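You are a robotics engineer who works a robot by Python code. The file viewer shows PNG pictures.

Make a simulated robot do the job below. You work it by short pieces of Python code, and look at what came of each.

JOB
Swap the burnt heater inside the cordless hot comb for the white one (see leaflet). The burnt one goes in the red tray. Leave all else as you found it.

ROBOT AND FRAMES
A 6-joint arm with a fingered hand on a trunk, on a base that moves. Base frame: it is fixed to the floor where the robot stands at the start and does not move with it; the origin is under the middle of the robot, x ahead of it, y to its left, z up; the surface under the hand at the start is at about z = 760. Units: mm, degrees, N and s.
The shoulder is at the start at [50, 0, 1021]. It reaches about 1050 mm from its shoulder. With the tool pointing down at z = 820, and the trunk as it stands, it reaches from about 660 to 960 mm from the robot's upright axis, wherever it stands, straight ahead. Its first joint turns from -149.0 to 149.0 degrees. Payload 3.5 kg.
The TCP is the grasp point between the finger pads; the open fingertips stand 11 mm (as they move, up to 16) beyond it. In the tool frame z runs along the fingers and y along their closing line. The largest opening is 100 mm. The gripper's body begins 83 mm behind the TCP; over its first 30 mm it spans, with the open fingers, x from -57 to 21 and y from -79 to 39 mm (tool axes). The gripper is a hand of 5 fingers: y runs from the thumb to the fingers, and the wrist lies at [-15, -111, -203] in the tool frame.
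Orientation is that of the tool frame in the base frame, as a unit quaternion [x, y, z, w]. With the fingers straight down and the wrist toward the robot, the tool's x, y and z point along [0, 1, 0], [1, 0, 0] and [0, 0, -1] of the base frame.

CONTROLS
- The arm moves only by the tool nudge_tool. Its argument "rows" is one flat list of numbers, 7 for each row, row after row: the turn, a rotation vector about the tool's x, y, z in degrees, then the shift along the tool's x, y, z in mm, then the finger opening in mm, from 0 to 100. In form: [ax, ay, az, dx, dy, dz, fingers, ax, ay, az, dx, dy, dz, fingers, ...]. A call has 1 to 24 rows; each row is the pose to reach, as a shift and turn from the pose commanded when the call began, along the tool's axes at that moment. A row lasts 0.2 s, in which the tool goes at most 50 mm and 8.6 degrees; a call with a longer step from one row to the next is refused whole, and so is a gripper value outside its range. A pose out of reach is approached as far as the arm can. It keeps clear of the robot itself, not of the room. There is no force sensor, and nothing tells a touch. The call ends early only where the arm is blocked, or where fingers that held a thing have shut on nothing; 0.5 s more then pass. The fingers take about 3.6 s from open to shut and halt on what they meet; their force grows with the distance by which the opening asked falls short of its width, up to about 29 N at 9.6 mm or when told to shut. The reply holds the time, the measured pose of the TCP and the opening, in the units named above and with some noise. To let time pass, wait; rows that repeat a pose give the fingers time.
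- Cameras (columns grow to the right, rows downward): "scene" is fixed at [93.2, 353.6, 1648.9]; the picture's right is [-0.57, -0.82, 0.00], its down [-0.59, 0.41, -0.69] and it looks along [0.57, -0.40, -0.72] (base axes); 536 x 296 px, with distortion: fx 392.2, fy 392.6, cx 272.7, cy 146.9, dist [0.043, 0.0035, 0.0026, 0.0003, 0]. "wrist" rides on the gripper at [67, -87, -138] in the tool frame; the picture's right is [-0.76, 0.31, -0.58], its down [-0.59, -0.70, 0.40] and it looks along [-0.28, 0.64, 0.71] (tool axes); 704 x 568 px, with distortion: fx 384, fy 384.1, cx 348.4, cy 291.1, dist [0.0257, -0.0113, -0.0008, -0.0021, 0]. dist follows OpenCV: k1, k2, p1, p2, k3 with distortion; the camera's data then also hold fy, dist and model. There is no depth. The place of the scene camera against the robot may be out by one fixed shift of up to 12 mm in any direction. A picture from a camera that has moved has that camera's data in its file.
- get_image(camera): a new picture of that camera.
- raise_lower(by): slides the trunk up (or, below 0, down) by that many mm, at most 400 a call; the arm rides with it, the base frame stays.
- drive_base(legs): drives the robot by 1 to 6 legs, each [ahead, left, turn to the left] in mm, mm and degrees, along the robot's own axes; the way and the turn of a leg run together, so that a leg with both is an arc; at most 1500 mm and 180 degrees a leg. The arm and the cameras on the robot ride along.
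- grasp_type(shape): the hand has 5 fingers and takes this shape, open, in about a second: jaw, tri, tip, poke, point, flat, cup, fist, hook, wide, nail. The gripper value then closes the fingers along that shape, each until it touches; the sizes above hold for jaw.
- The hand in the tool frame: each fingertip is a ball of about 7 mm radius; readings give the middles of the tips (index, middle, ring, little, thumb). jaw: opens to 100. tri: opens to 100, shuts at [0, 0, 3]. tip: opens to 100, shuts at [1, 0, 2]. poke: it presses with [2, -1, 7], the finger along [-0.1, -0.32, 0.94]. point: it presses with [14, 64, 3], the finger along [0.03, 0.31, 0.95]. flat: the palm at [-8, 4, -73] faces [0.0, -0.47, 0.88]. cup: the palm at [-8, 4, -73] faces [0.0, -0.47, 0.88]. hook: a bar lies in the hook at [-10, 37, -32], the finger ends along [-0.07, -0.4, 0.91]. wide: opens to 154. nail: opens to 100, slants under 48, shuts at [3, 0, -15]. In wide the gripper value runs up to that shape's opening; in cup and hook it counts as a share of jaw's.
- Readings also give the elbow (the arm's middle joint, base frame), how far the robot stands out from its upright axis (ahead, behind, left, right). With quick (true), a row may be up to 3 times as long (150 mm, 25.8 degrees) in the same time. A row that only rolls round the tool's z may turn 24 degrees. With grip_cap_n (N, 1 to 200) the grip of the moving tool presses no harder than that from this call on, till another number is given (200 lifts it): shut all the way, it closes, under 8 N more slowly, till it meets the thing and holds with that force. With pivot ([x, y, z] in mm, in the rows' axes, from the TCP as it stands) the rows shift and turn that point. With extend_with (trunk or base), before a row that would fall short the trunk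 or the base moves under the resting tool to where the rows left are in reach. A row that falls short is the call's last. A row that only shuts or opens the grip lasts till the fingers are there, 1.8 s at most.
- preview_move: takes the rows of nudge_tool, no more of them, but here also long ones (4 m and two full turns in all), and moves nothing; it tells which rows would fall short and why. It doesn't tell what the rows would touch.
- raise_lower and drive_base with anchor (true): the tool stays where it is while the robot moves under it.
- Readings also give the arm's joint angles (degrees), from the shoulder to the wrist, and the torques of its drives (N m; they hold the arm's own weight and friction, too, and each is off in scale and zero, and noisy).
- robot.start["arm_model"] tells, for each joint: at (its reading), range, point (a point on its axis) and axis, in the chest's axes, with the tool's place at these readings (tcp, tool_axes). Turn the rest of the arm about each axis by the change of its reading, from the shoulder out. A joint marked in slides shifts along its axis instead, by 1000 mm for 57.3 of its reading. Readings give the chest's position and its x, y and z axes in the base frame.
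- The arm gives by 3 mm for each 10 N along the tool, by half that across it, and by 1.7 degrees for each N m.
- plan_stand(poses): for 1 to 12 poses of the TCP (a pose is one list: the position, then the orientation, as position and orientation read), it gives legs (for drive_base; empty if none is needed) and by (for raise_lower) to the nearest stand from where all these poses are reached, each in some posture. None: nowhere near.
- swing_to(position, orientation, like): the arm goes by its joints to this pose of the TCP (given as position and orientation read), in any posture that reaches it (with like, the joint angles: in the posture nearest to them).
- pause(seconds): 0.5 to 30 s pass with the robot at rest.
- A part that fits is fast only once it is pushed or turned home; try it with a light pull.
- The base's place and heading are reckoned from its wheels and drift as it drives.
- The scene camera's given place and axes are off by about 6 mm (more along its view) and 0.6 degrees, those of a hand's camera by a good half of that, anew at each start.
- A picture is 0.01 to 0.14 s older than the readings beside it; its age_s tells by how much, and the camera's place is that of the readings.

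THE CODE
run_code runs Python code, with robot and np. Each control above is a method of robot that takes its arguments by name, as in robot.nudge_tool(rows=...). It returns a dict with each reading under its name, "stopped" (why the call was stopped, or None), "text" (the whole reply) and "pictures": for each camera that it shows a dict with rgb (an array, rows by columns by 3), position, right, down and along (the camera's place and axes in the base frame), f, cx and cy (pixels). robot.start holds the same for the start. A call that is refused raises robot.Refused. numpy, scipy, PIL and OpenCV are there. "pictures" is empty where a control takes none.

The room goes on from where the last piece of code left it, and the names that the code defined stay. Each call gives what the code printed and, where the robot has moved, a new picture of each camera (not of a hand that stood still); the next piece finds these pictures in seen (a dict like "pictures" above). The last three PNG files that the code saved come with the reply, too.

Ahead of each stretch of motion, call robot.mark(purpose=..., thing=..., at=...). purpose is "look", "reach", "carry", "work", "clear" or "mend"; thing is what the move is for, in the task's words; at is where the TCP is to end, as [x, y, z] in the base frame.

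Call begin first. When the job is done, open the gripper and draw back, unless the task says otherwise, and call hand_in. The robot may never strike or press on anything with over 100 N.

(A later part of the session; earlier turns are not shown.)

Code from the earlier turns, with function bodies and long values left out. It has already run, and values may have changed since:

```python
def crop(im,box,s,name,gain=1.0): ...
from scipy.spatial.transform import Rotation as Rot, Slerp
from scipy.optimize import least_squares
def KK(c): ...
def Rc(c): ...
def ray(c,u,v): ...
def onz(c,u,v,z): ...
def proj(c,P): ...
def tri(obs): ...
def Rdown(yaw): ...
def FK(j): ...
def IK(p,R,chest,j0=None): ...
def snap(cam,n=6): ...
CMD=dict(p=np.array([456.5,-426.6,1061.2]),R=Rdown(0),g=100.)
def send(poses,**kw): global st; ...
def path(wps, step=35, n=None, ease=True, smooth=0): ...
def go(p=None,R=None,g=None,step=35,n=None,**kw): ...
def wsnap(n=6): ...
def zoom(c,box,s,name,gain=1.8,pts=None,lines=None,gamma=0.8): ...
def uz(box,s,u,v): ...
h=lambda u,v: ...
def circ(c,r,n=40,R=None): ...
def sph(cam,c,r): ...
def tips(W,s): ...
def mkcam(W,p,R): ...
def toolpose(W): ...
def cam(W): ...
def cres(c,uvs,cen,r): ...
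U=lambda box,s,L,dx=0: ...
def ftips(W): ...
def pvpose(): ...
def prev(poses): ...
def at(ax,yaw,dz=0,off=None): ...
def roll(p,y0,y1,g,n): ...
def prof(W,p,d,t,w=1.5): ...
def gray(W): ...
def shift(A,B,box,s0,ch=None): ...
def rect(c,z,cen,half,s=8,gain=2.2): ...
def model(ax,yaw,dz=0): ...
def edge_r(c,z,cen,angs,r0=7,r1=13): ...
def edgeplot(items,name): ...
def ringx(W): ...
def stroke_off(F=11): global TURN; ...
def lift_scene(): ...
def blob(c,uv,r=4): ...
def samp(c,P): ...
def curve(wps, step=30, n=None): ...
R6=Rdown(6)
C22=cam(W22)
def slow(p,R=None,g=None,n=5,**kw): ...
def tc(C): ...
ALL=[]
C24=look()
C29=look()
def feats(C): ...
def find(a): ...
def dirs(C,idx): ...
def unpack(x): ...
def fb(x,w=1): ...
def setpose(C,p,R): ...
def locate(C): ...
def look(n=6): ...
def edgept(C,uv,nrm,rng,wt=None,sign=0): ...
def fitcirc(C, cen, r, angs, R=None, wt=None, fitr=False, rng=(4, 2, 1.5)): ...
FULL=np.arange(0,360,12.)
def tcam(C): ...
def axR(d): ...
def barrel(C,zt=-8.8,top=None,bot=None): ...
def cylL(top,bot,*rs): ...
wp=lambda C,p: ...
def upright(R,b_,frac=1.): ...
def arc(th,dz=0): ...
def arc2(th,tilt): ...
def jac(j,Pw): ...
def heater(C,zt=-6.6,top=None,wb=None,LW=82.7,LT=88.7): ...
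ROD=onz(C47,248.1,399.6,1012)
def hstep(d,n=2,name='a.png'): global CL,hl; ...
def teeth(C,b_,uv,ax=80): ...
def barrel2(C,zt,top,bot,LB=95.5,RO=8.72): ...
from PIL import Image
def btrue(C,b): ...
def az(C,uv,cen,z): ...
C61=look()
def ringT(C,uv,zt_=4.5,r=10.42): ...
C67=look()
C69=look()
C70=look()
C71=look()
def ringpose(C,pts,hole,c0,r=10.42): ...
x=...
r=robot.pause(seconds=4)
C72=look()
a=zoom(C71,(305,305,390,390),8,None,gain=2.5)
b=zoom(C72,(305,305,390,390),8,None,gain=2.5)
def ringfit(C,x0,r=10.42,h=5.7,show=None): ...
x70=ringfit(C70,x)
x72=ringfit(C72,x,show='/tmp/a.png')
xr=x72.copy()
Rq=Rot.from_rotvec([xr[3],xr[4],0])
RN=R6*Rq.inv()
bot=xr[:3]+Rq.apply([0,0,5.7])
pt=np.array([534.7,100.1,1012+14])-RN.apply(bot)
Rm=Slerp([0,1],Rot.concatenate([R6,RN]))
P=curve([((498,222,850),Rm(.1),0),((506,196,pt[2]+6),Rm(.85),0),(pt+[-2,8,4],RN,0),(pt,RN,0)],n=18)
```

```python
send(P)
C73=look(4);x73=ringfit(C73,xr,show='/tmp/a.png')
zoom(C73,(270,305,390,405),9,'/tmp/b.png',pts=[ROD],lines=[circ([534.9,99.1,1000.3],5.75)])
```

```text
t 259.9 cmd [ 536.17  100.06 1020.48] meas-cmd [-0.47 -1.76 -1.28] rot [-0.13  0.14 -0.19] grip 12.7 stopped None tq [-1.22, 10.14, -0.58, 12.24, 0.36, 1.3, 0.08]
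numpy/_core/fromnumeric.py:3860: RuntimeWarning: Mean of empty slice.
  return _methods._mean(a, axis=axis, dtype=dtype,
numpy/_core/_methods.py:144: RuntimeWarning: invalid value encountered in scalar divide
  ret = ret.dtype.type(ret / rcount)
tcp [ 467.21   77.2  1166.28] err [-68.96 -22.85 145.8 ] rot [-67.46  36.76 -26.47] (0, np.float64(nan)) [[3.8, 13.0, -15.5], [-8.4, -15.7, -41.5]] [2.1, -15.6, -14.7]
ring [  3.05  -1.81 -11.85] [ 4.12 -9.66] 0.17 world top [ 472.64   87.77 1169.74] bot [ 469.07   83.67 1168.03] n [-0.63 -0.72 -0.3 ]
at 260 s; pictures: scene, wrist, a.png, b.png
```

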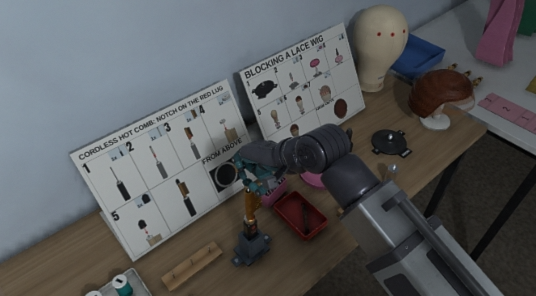

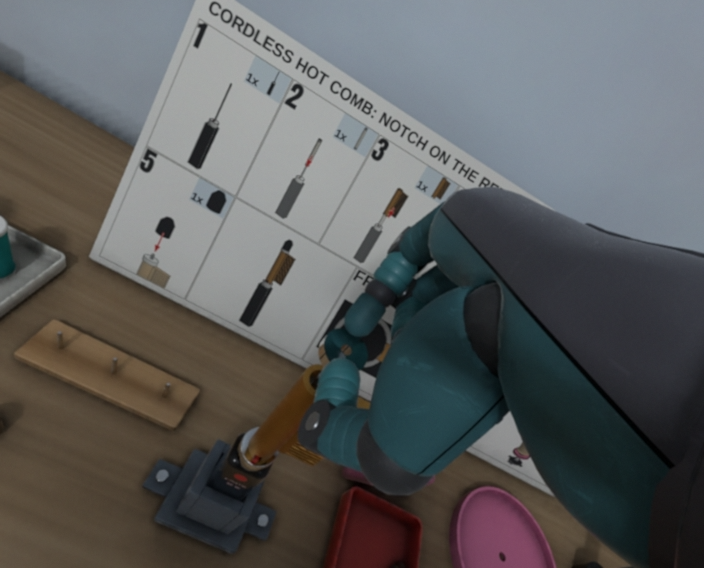

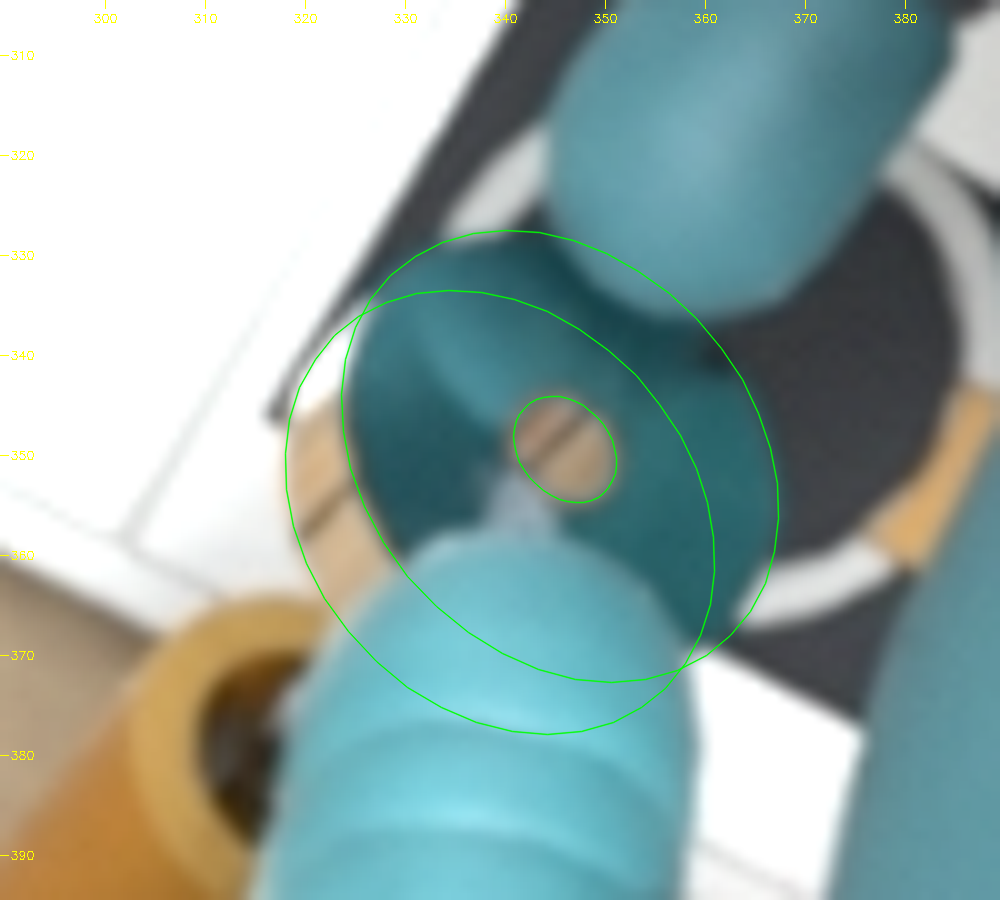

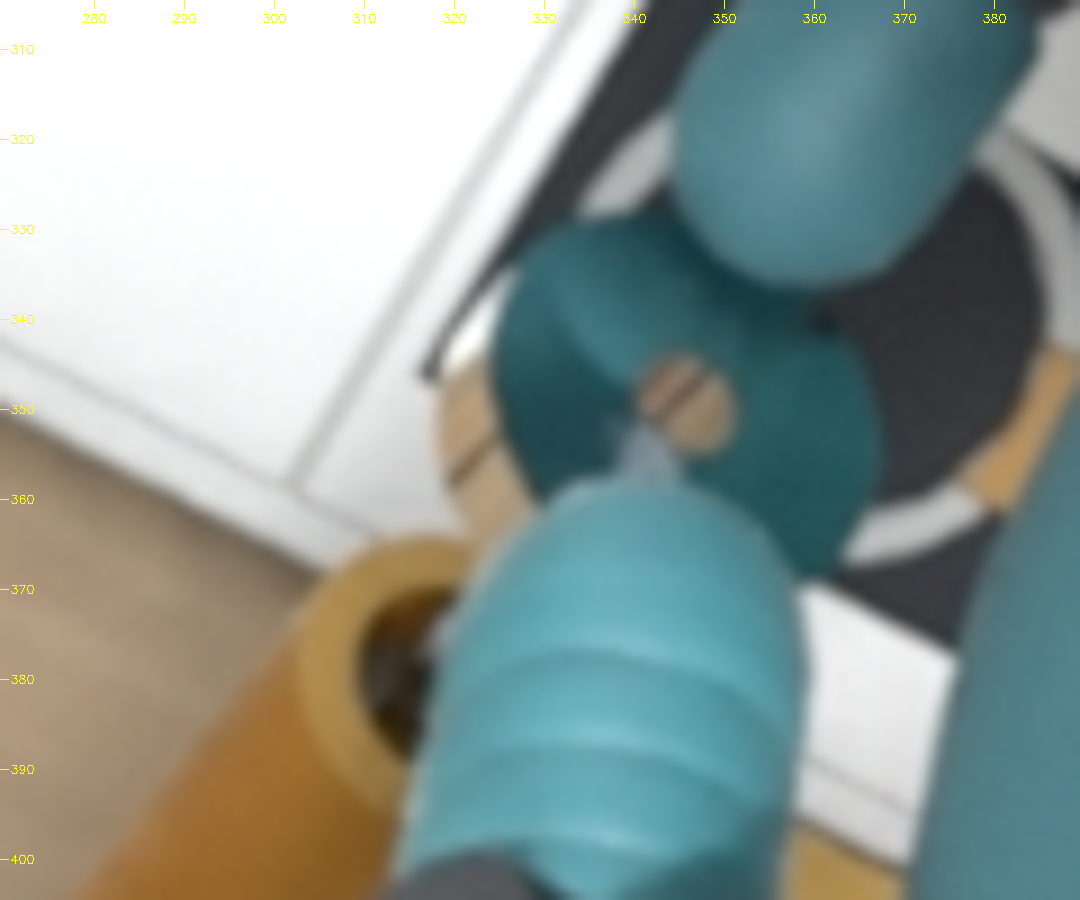

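```python
ALL.pop()
```

```text
at 260 s; pictures: none, as the robot has not moved
```

```python
RNAIL=RN
raw=[v for k,v in list(globals().items()) if isinstance(v,dict) and 'st' in v and 'rgb' in v and 'tcp' not in v]
print(len(raw))
Rs=Rot.concatenate([Rot.from_quat(w['st']['orientation']).inv()*Rot.from_matrix(Rc(w)) for w in raw]);RN=Rs.mean()
print(np.degrees((Rs*RN.inv()).magnitude()),RN.as_matrix())
C73=look(6);x73=ringfit(C73,x73,show='/tmp/a.png')
for rr_,A,wt in((5.75,np.arange(-170,-20,6.),(1,1,0)),(5.75,np.arange(20,170,6.),(1,1,0))):
    print(fitcirc(C73,[534.9,99.1,1000.3],rr_,A,wt=wt,rng=(2.5,1.5,1)))
zoom(C73,(280,325,370,405),12,'/tmp/b.png',pts=[ROD],lines=[circ([534.9,99.1,1000.3],5.75),circ([534.9,99.1,1000.3],8.75),circ([534.9,99.6,1000.3],2)])
```

```text
26
[  0.23   0.1    0.08 179.87 179.75   0.15   0.08   0.06   0.03   0.11   0.07   0.04   0.17   0.13   0.22   0.15   0.16   0.11   0.3    0.29   0.1
   0.08   0.14   0.21   0.12   0.1 ] [[-0.76 -0.59 -0.28]
 [ 0.31 -0.7   0.64]
 [-0.58  0.4   0.71]]
tcp [ 536.76  100.03 1019.54] err [ 0.59 -0.03 -0.94] rot [ 0.   0.2 -0.2] (248, np.float64(0.2)) [[3.8, 13.0, -15.5], [-8.4, -15.7, -41.5]] [2.1, -15.6, -14.7]
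ring [  3.08  -1.83 -11.89] [ 4.2  -9.61] 0.19 world top [ 533.26  100.24 1031.46] bot [ 533.59  100.52 1025.77] n [ 0.06  0.05 -1.  ]
(array([ 534.86,   99.2 , 1000.3 ]), 5.75, np.float64(0.05158677048537541))
(array([ 533.63,   99.2 , 1000.3 ]), 5.75, np.float64(0.29857463800772965))
at 260 s; pictures: a.png, b.png
```

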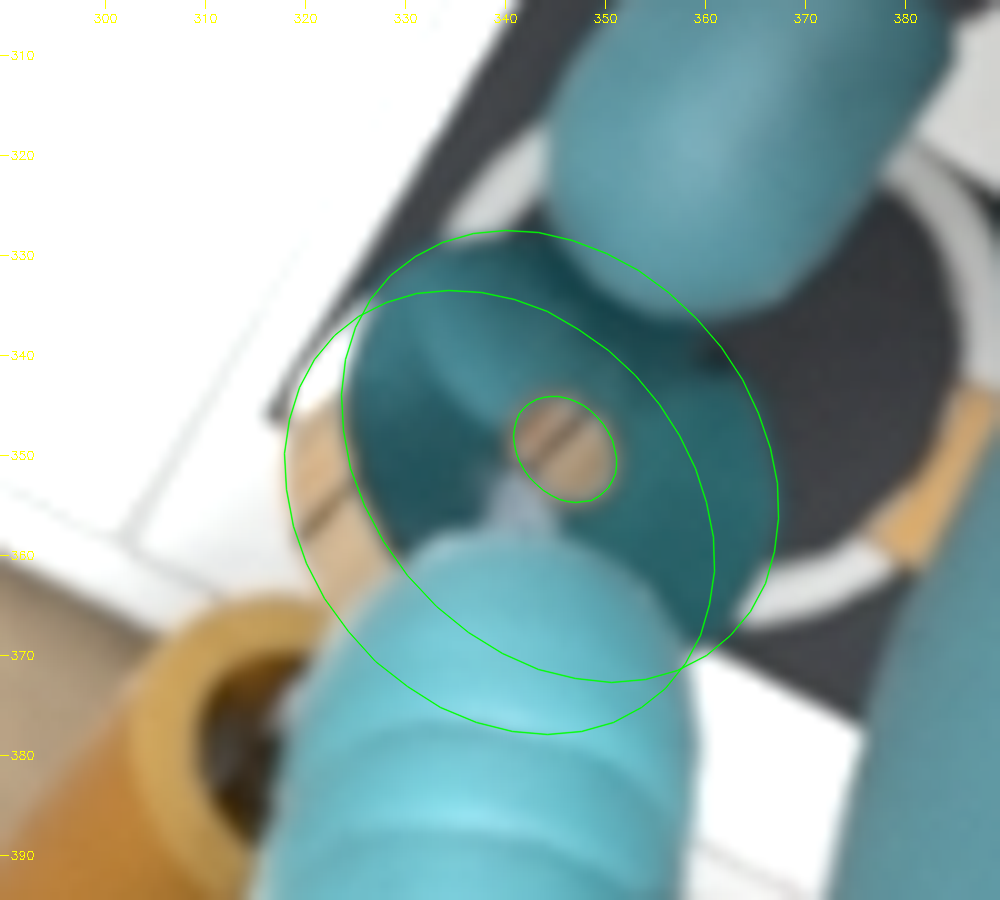

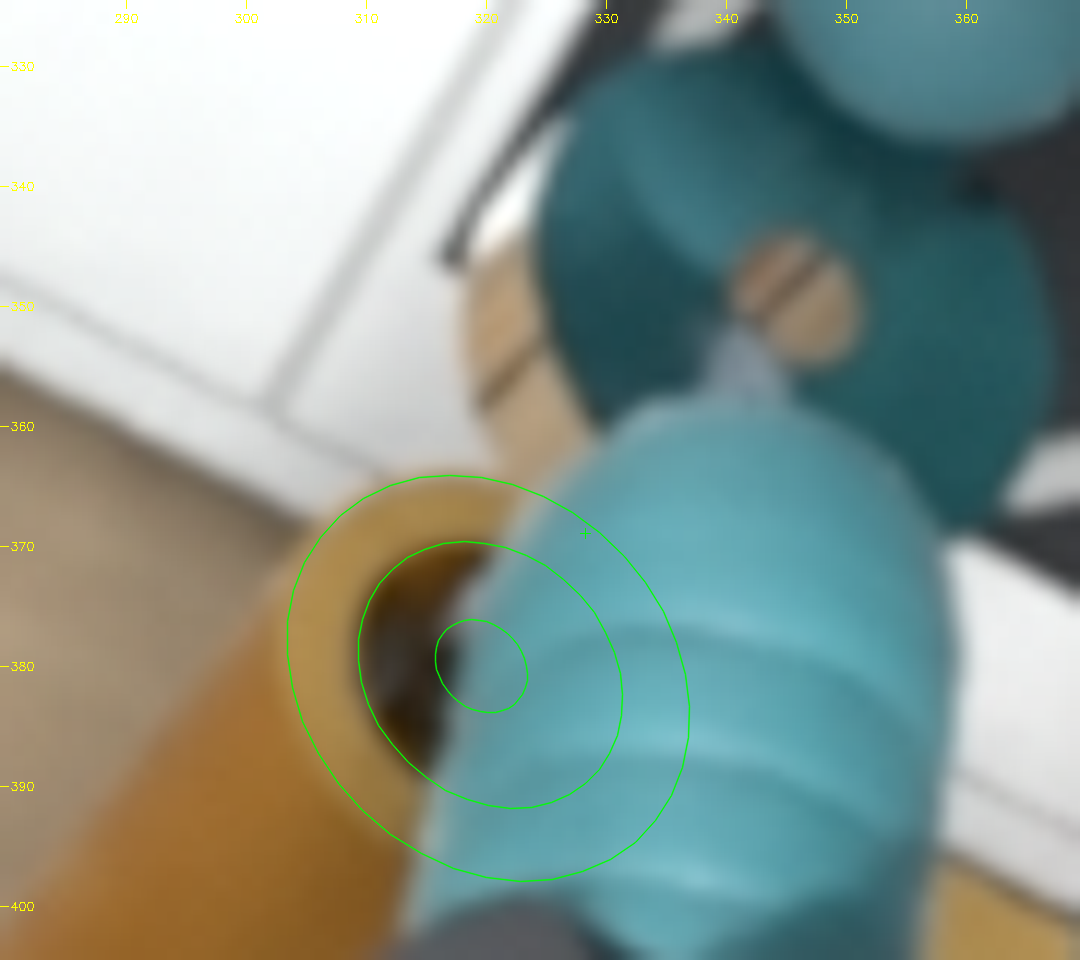

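```python
def rodL(c,z0=1000.3):
    return [circ([c[0],c[1],z],2,n=20) for z in (z0,1006,1012)]
c=(534.85,100.1)
a=zoom(C61,(345,330,390,370),14,None,lines=rodL(c));b=zoom(C73,(298,358,343,398),14,None,lines=rodL(c),gain=2.5)
a2=zoom(C29,(332,330,377,370),14,None,lines=rodL(ROD));b2=zoom(C73,(298,358,343,398),14,None,gain=2.5)
Image.fromarray(np.vstack([np.hstack([a,b]),np.hstack([a2,b2])])).save('/tmp/a.png')
print(C61['position']-ROD,C73['position']-ROD,C29['position']-ROD)
def ringfit2(C,x0,zfix=-11.1,r=10.42,h=5.7,show=None):
    T=tcam(C);x=np.r_[np.array(x0[:5],float),0];x[:3]=onz(T,*proj(T,x[:3])[0],zfix)
    At=np.radians(np.r_[np.arange(-36,62,4.),np.arange(140,205,4.)]);Ab=np.radians(np.arange(-40,8,4.));Ah=np.radians(np.arange(0,360,15.))
    def model(x):
        R=Rot.from_rotvec([x[3],x[4],0]);U=[];N=[]
        for A,rr,z in((At,r+x[5],0),(Ab,r+x[5],h),(Ah,2.45,0)):
            E=lambda A:x[:3]+R.apply(np.c_[rr*np.cos(A),rr*np.sin(A),0*A+z])
            uv=proj(T,E(A));Tn=proj(T,E(A+.01))-uv;n=np.c_[Tn[:,1],-Tn[:,0]];n/=np.linalg.norm(n,axis=1)[:,None];n*=np.sign(((uv-proj(T,x[:3]+R.apply([0,0,z])))*n).sum(1))[:,None];U.append(uv);N.append(n)
        return np.vstack(U),np.vstack(N)
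    for rg in(2.5,1.5,1.2):
        uv,N=model(x);Q=np.array([edgept(T,u,n,rg,None)[0] for u,n in zip(uv,N)])
        s=least_squares(lambda y:np.r_[((model(np.r_[y[:2],zfix,y[3:]])[0]-Q)*N).sum(1),y[2]-zfix,y[5]*3],x,loss='cauchy',f_scale=.3);x=s.x
    R=Rot.from_rotvec([x[3],x[4],0])
    print('ring',x[:3],np.degrees(x[3:5]),round(x[5],2),'px',proj(T,x[:3])[0],round(np.median(np.abs(s.fun)),2),'world top',wp(C,x[:3]),'bot',wp(C,x[:3]+R.apply([0,0,h])),'n',C['R'].apply(R.apply([0,0,1])))
    if show: zoom(T,(290,305,390,395),10,show,gain=2.2,lines=[circ(x[:3],r,R=R),circ(x[:3],2.45,R=R),circ(x[:3]+R.apply([0,0,h]),r,R=R)])
    return x[:5]
ringfit2(C67,[2.66,-.58,-12.8,0,0],-12.8);ringfit2(C69,[2.4,-1.2,-13.6,0,0],-13.6);ringfit2(C70,x70);ringfit2(C72,x72);y73=ringfit2(C73,x73)
```

```text
[-101.64   64.25  100.43] [-107.13   23.43  143.1 ] [-94.3   52.77 118.31]
ring [  2.67  -0.83 -12.8 ] [-1.91  1.24] 0.09 px [348.73 347.4 ] 0.12 world top [496.6  225.96 768.42] bot [496.76 226.12 762.72] n [ 0.03  0.03 -1.  ]
ring [  2.37  -1.22 -13.6 ] [0.32 1.15] 0.13 px [350.07 347.98] 0.11 world top [496.36 225.69 768.09] bot [496.3  225.81 762.39] n [-0.01  0.02 -1.  ]
ring [  2.61  -0.02 -11.1 ] [ 6.14 -6.  ] 0.01 px [347.12 347.12] 0.2 world top [497.13 225.95 779.72] bot [496.57 225.31 774.09] n [-0.1  -0.11 -0.99]
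ring [  2.6    0.07 -11.1 ] [ 8.09 -9.44] -0.02 px [347.22 346.97] 0.2 world top [497.46 226.12 779.93] bot [496.75 225.12 774.36] n [-0.13 -0.17 -0.98]
ring [  2.71  -1.35 -11.1 ] [ 2.54 -9.32] 0.04 px [345.97 349.48] 0.18 world top [ 533.87  100.1  1030.68] bot [ 534.36  100.42 1025.01] n [ 0.09  0.06 -0.99]
at 260 s; pictures: a.png
```

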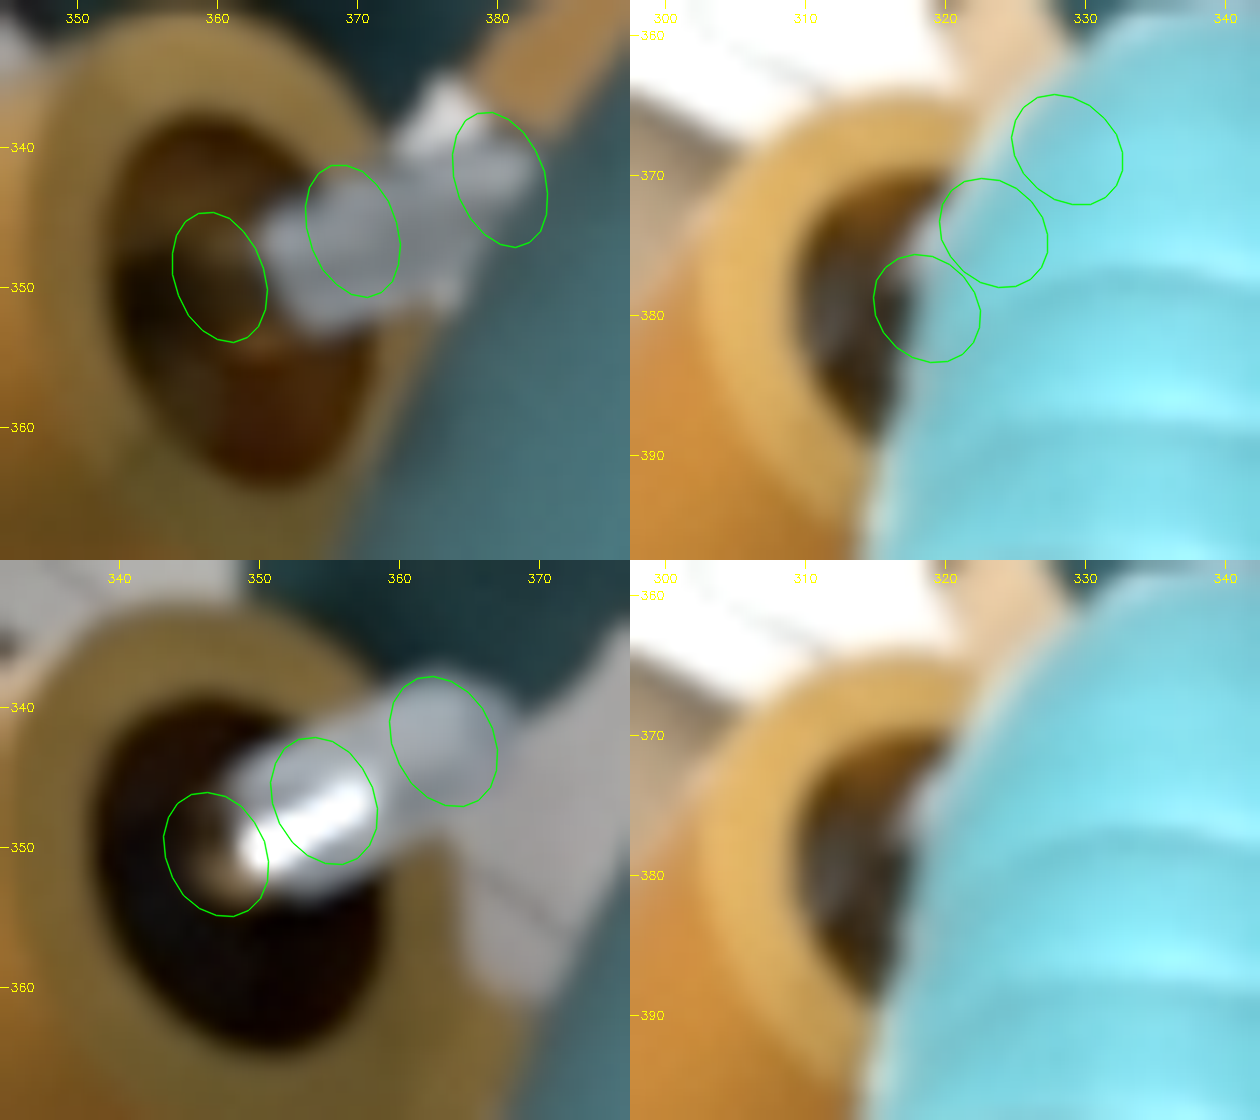

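```python
ROD2=np.array([534.8,100.0,1012])
Rq=Rot.from_rotvec(np.radians([5.5,-11,0]));RNAIL=R6*Rq.inv();rbot=y73[:3]+Rq.apply([0,0,5.7])
pt=ROD2+[0,0,1.5]-RNAIL.apply(rbot)-np.array([.6,0,0.]);print(pt)
send(slow(pt,RNAIL,0,n=5))
C74=look(5);y74=ringfit2(C74,y73,show='/tmp/a.png');print(wp(C74,y74[:3]+Rq.apply([0,0,5.7])))
```

```text
[ 536.67   99.7  1007.97]
t 261.4 cmd [ 536.67   99.7  1007.97] meas-cmd [-0.77  0.7  -2.77] rot [-0.06  0.05 -0.13] grip 11.9 stopped None tq [-0.61, 10.19, -0.11, 12.11, 0.4, 1.18, 0.01]
tcp [ 536.48   99.97 1006.54] err [-0.19  0.27 -1.43] rot [-0.08 -0.01 -0.09] (298, np.float64(0.16)) [[3.8, 13.0, -15.5], [-8.4, -15.7, -41.5]] [3.0, -16.3, -14.0]
ring [  3.23  -1.44 -11.1 ] [  3.75 -10.82] -0.12 px [344.98 348.98] 0.22 world top [ 533.86  100.79 1017.86] bot [ 534.03  100.82 1012.16] n [ 0.03  0.   -1.  ]
[ 533.86  100.78 1012.16]
at 261 s; pictures: scene, wrist, a.png
```

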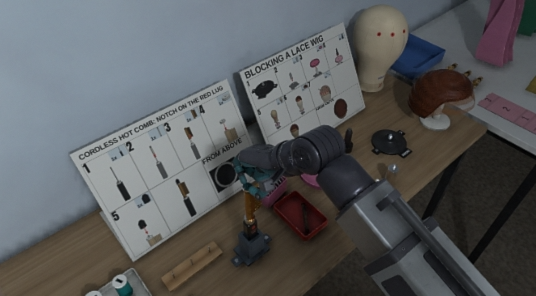

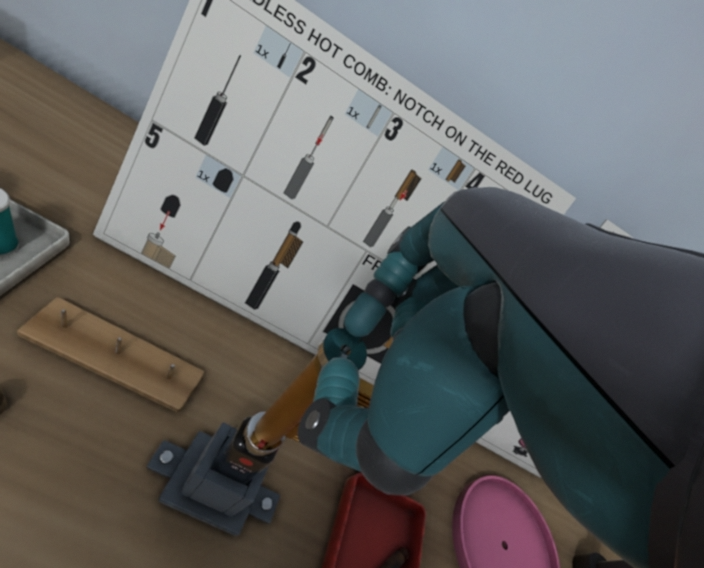

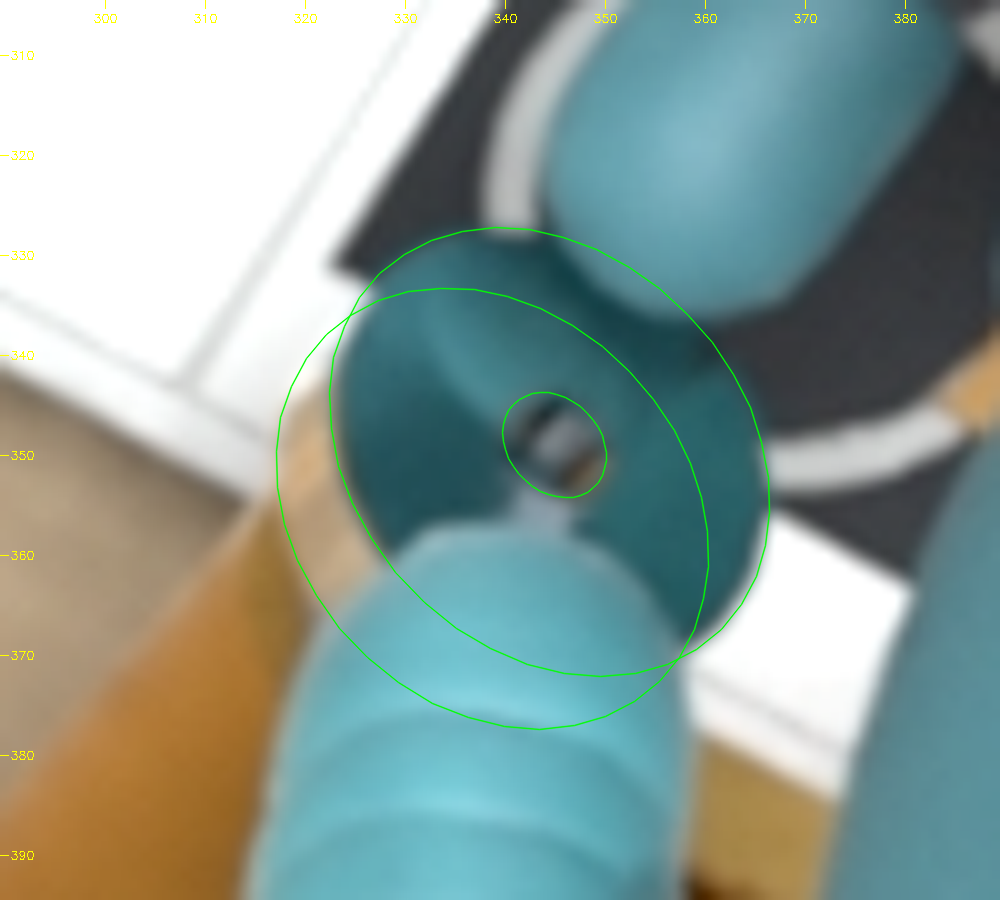

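```python
pt=CMD['p']+[.75,-.7,0]
send(slow(pt,RNAIL,0,n=2))
C75=look(5);y75=ringfit2(C75,y74,show='/tmp/a.png');print(wp(C75,y75[:3]+Rq.apply([0,0,5.7])))
ims=[zoom(c_,(300,320,375,385),8,None,gain=2.2,lines=[circ([534.86,99.2,1000.3],8.75)]) for c_ in (C74,C75)]
Image.fromarray(np.hstack(ims)).save('/tmp/b.png')
```

```text
t 262.2 cmd [ 537.42   99.   1007.97] meas-cmd [-2.12  0.2  -1.97] rot [-0.06  0.05 -0.13] grip 11.9 stopped None tq [0.61, 9.92, -0.31, 12.49, 0.39, 1.26, 0.01]
tcp [ 537.06   99.27 1007.75] err [-0.36  0.27 -0.22] rot [-0.07  0.02 -0.12] (293, np.float64(0.17)) [[3.8, 13.0, -15.5], [-8.4, -15.7, -41.5]] [3.0, -16.3, -14.0]
ring [  3.14  -1.58 -11.1 ] [ 1.6  -9.06] -0.12 px [345.03 349.36] 0.23 world top [ 534.32   99.99 1019.04] bot [ 534.68  100.22 1013.36] n [ 0.06  0.04 -1.  ]
[ 534.32   99.99 1013.34]
at 262 s; pictures: scene, wrist, a.png, b.png
```

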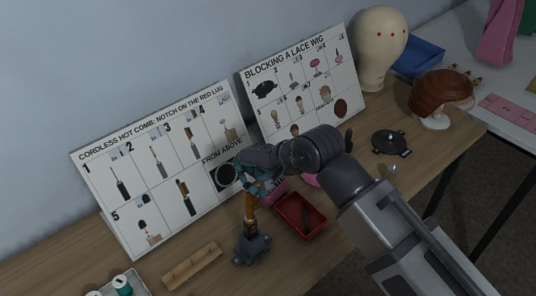

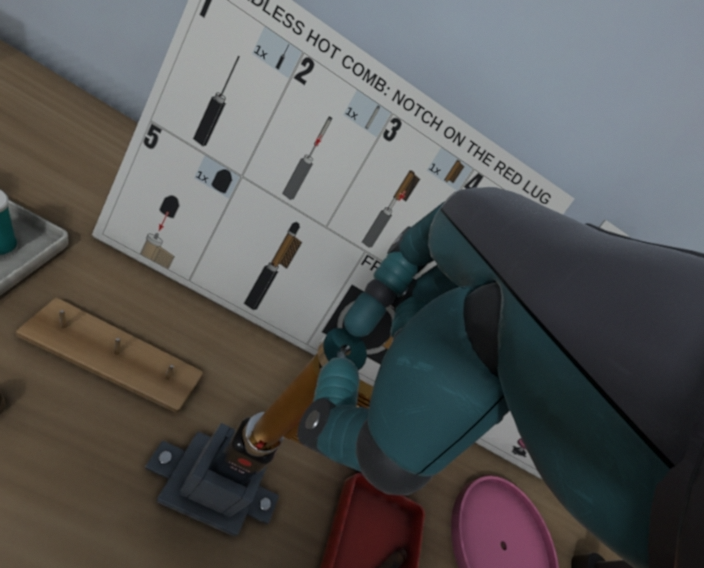

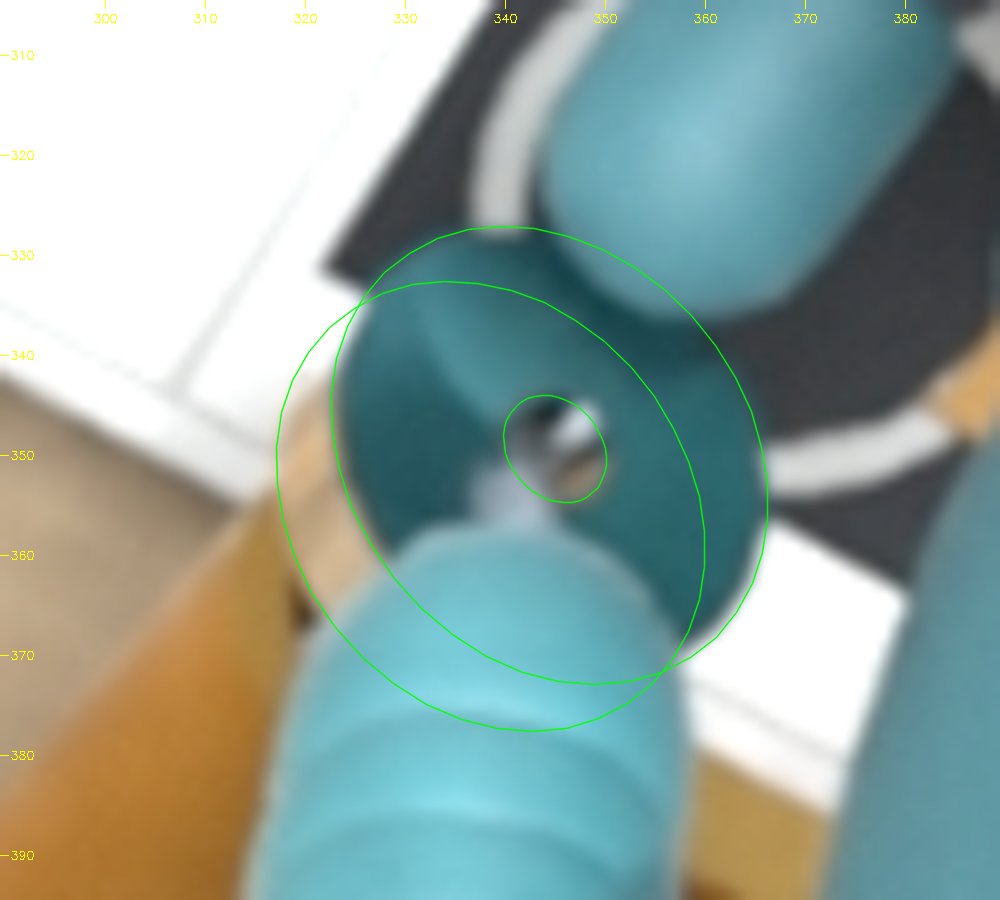

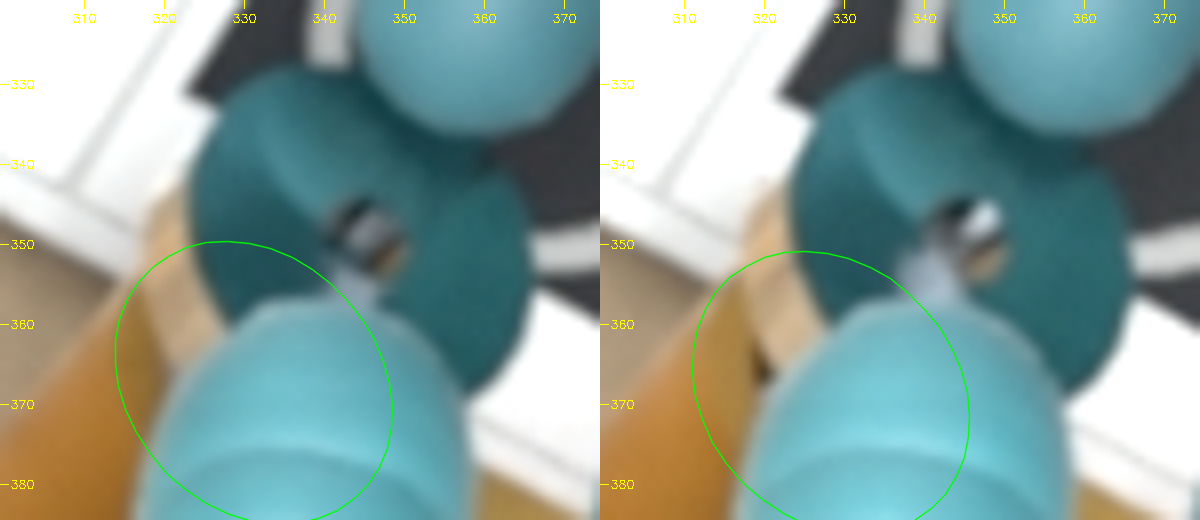

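```python
p=CMD['p'].copy()
send([(p+[.3,-.1,-d],RNAIL,0) for d in (.6,1.3,2.1,3,4)])
C76=look(5);y76=ringfit2(C76,y75,show='/tmp/a.png')
ims=[zoom(c_,(300,320,375,385),8,None,gain=2.2,lines=[circ([534.86,99.2,1000.3],8.75)]) for c_ in (C75,C76)]
Image.fromarray(np.hstack(ims)).save('/tmp/b.png')
```

```text
t 264.0 cmd [ 537.72   98.9  1003.97] meas-cmd [-0.22 -0.3  -2.17] rot [-0.06  0.05 -0.13] grip 12.3 stopped None tq [0.41, 9.68, -0.11, 12.39, 0.31, 1.46, -0.02]
tcp [ 538.15   98.64 1003.31] err [ 0.43 -0.25 -0.66] rot [-0.05 -0.02 -0.07] (287, np.float64(0.19)) [[3.6, 12.9, -14.9], [-8.4, -15.7, -41.5]] [3.9, -15.2, -14.2]
ring [  3.77  -0.66 -11.1 ] [ 5.25 -8.62] -0.12 px [344.61 346.84] 0.2 world top [ 536.24  100.05 1014.81] bot [ 536.24  100.28 1009.11] n [ 0.    0.04 -1.  ]
at 264 s; pictures: scene, wrist, a.png, b.png
```

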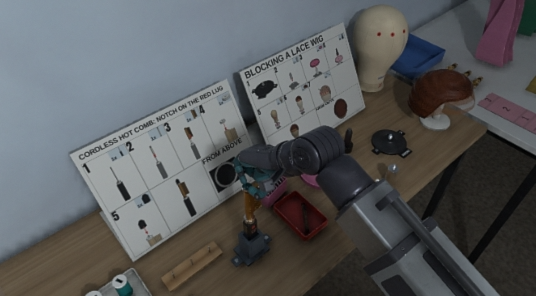

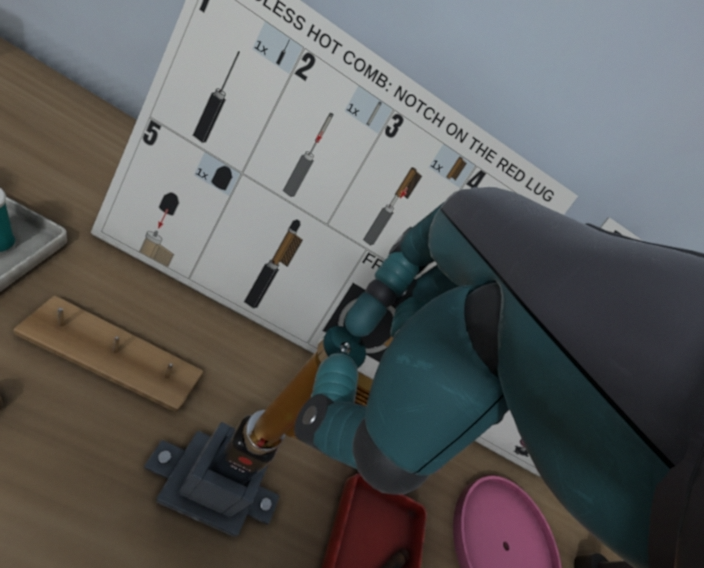

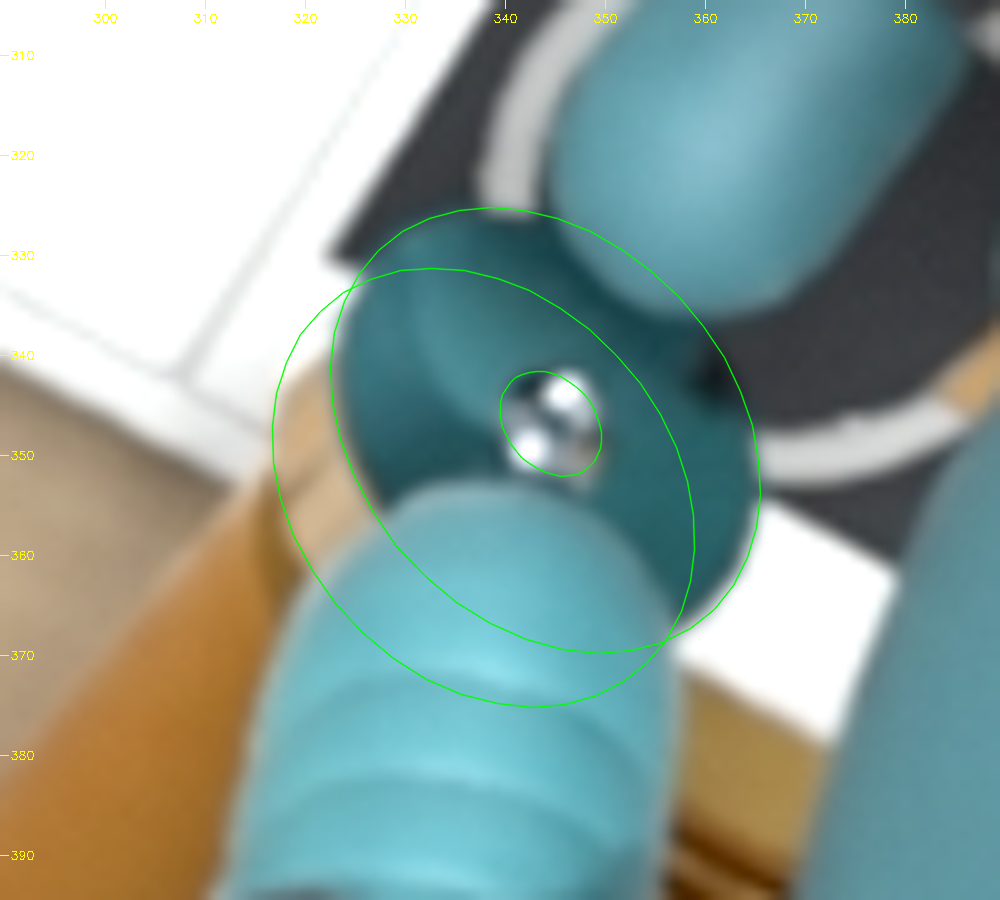

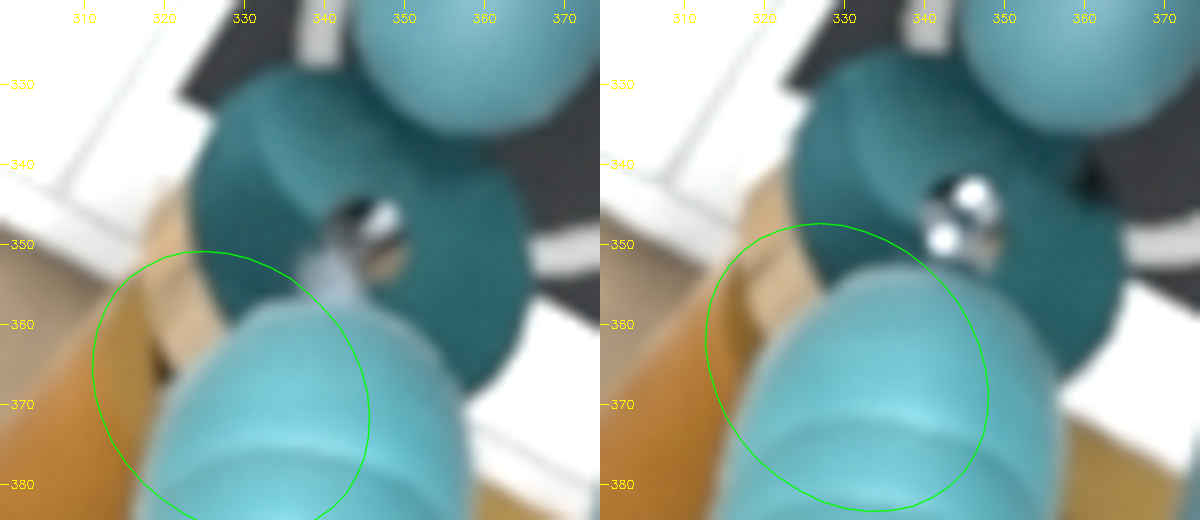

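```python
p=CMD['p'].copy()
send([(p+[-dx,0,-d],RNAIL,0) for dx,d in ((.5,1.2),(1,3),(1.2,5),(1.2,6.8),(1.2,8.0))])
C77=look(5);y77=ringfit2(C77,y76)
ims=[zoom(c_,(300,320,375,385),8,None,gain=2.2) for c_ in (C76,C77)]
Image.fromarray(np.hstack(ims)).save('/tmp/b.png')
```

```text
t 265.5 cmd [536.52  98.9  995.97] meas-cmd [ 0.98 -1.3  -1.47] rot [-0.06 -0.11 -0.14] grip 11.4 stopped None tq [-0.39, 8.01, -0.55, 9.32, 0.21, 0.64, -0.12]
tcp [537.73  98.32 996.08] err [ 1.21 -0.58  0.11] rot [ 0.   -0.11 -0.08] (278, np.float64(0.19)) [[3.6, 12.9, -14.9], [-8.4, -15.7, -41.5]] [2.0, -14.0, -15.0]
ring [  4.97  -0.76 -11.1 ] [ 5.83 -9.22] -0.12 px [342.4  345.46] 0.23 world top [ 535.58  100.88 1007.79] bot [ 535.54  101.06 1002.1 ] n [-0.01  0.03 -1.  ]
at 265 s; pictures: scene, wrist, b.png
```

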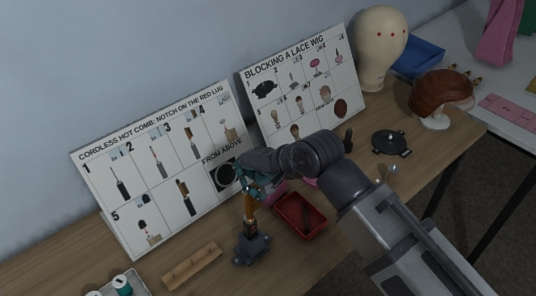

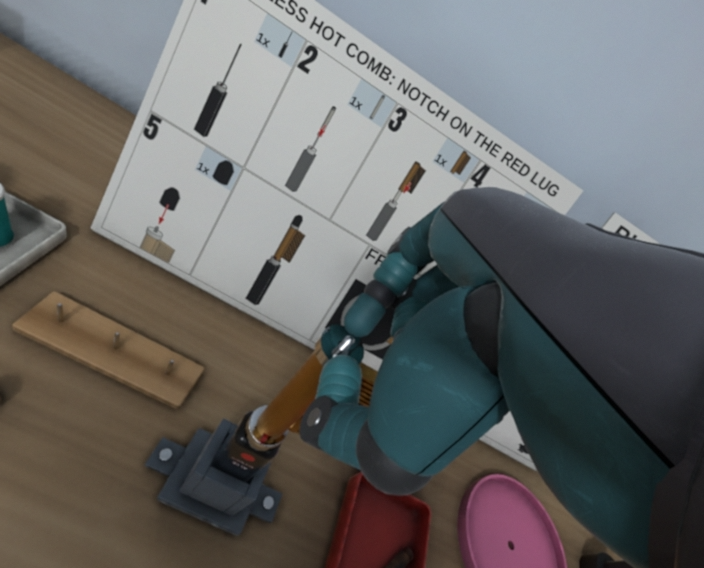

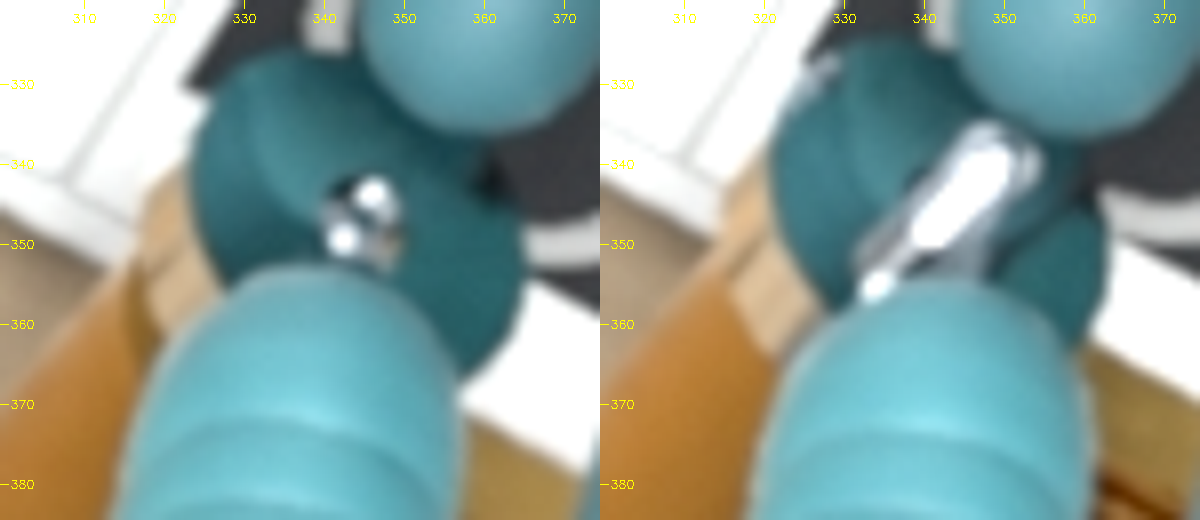

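```python
p=CMD['p'].copy()
robot.mark(purpose='clear',thing='steel ring of the hot comb',at=[536,104,1040])
send([(p,RNAIL,36)])
C78=look(6)
print(fitcirc(C78,[535.4,100.8,1006],10.42,FULL,fitr=True,rng=(4,2,1)))
ims=[zoom(c_,(300,315,380,390),8,None,gain=2.2) for c_ in (C78,C24)]
Image.fromarray(np.hstack(ims)).save('/tmp/b.png')
```

```text
t 266.9 cmd [536.52  98.9  995.97] meas-cmd [ 0.78 -0.6  -0.87] rot [-0.06  0.05 -0.13] grip 36.1 stopped None tq [-0.13, 10.65, -0.59, 10.79, 0.38, 1.17, 0.0]
tcp [537.93  98.58 994.43] err [ 1.41 -0.32 -1.54] rot [-0.05  0.01 -0.06] (297, np.float64(0.18)) [[2.3, 24.6, -13.6], [-8.1, -12.9, -35.3]] [1.6, -25.9, -14.6]
(array([ 535.1 ,  100.13, 1006.  ]), np.float64(10.428476789701115), np.float64(0.10382539623576204))
at 267 s; pictures: scene, wrist, b.png
```

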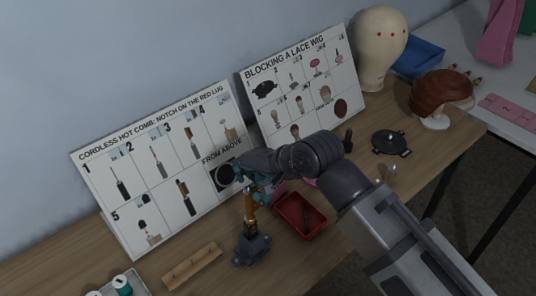

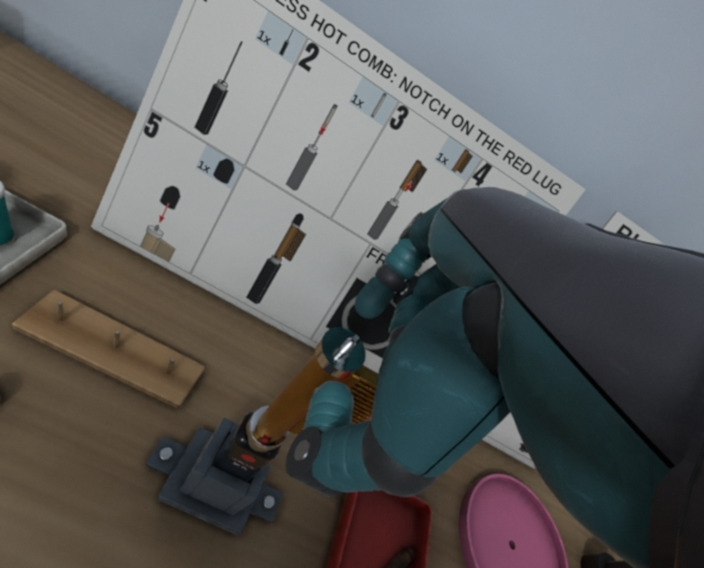

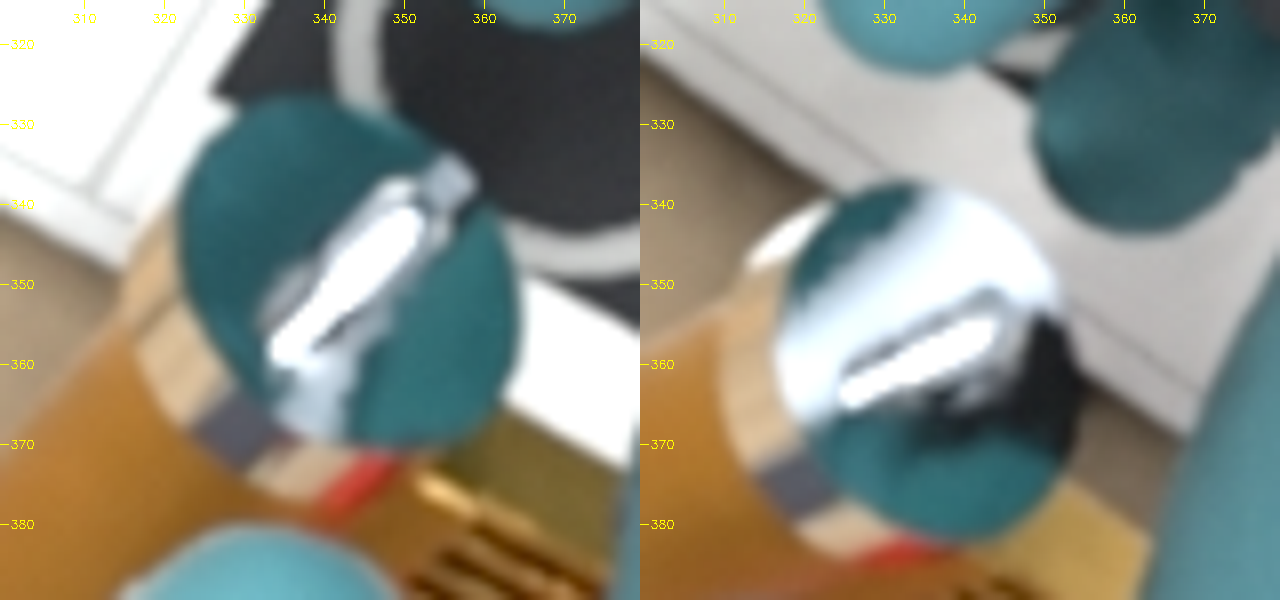

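```python
print(C22['tcp'],onz(C22,354,347,790.7))
Rm=Slerp([0,1],Rot.concatenate([RNAIL,R6]))
robot.mark(purpose='reach',thing='cap of the cordless hot comb',at=[498,278,776])
P=curve([((536,101,1030),Rm(.1),36),((506,215,1022),Rm(.7),50),((498,278,860),R6,60)],n=16)
for q in P: print(q[0])
send(P)
r=robot.grasp_type(shape='tri');CMD['g']=100
P=slow((498.3,278.5,803),R6,34,n=9)
P=[(p,R,max(34,100-12*(i+1))) for i,(p,R,g) in enumerate(P)]
send(P)
C79=look()
zoom(C79,(270,300,400,420),8,'/tmp/a.png');zoom(C22,(270,300,400,420),8,'/tmp/b.png')
```

```text
[498.05 278.04 772.7 ] [494.98 280.73 790.7 ]
[ 536.38   99.46 1004.04]
[ 535.99  100.99 1016.21]
[ 534.35  107.25 1026.28]
[ 529.73  124.84 1028.24]
[ 523.95  146.79 1026.79]
[ 517.32  171.98 1025.02]
[ 510.37  198.47 1022.76]
[ 505.75  218.22 1010.84]
[504.23 228.98 986.06]
[502.95 239.02 960.24]
[501.75 248.47 935.94]
[500.7  256.74 914.68]
[499.73 264.42 894.93]
[498.98 270.32 879.74]
[498.38 275.05 867.59]
[498. 278. 860.]
t 270.6 cmd [498. 278. 860.] meas-cmd [ 0.6  0.9 -2.6] rot [ 0.24  0.09 -0.09] grip 59.8 stopped None tq [-0.29, 11.06, -0.68, 2.22, -0.35, 0.93, 0.02]
t 273.7 cmd [498.3 278.5 803. ] meas-cmd [-0.7  1.7 -0.2] rot [ 0.32  0.02 -0.09] grip 33.1 stopped None tq [0.58, 10.78, -0.23, -1.95, -0.2, 1.01, -0.05]
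tcp [498.94 279.79 802.49] err [ 0.64  1.29 -0.51] rot [ 0.29  0.14 -0.13] (57, np.float64(0.33)) [[9.1, 22.1, 3.9], [-9.2, 22.6, 2.5]] [0.3, -23.7, 3.1]
at 274 s; pictures: scene, wrist, a.png, b.png
```

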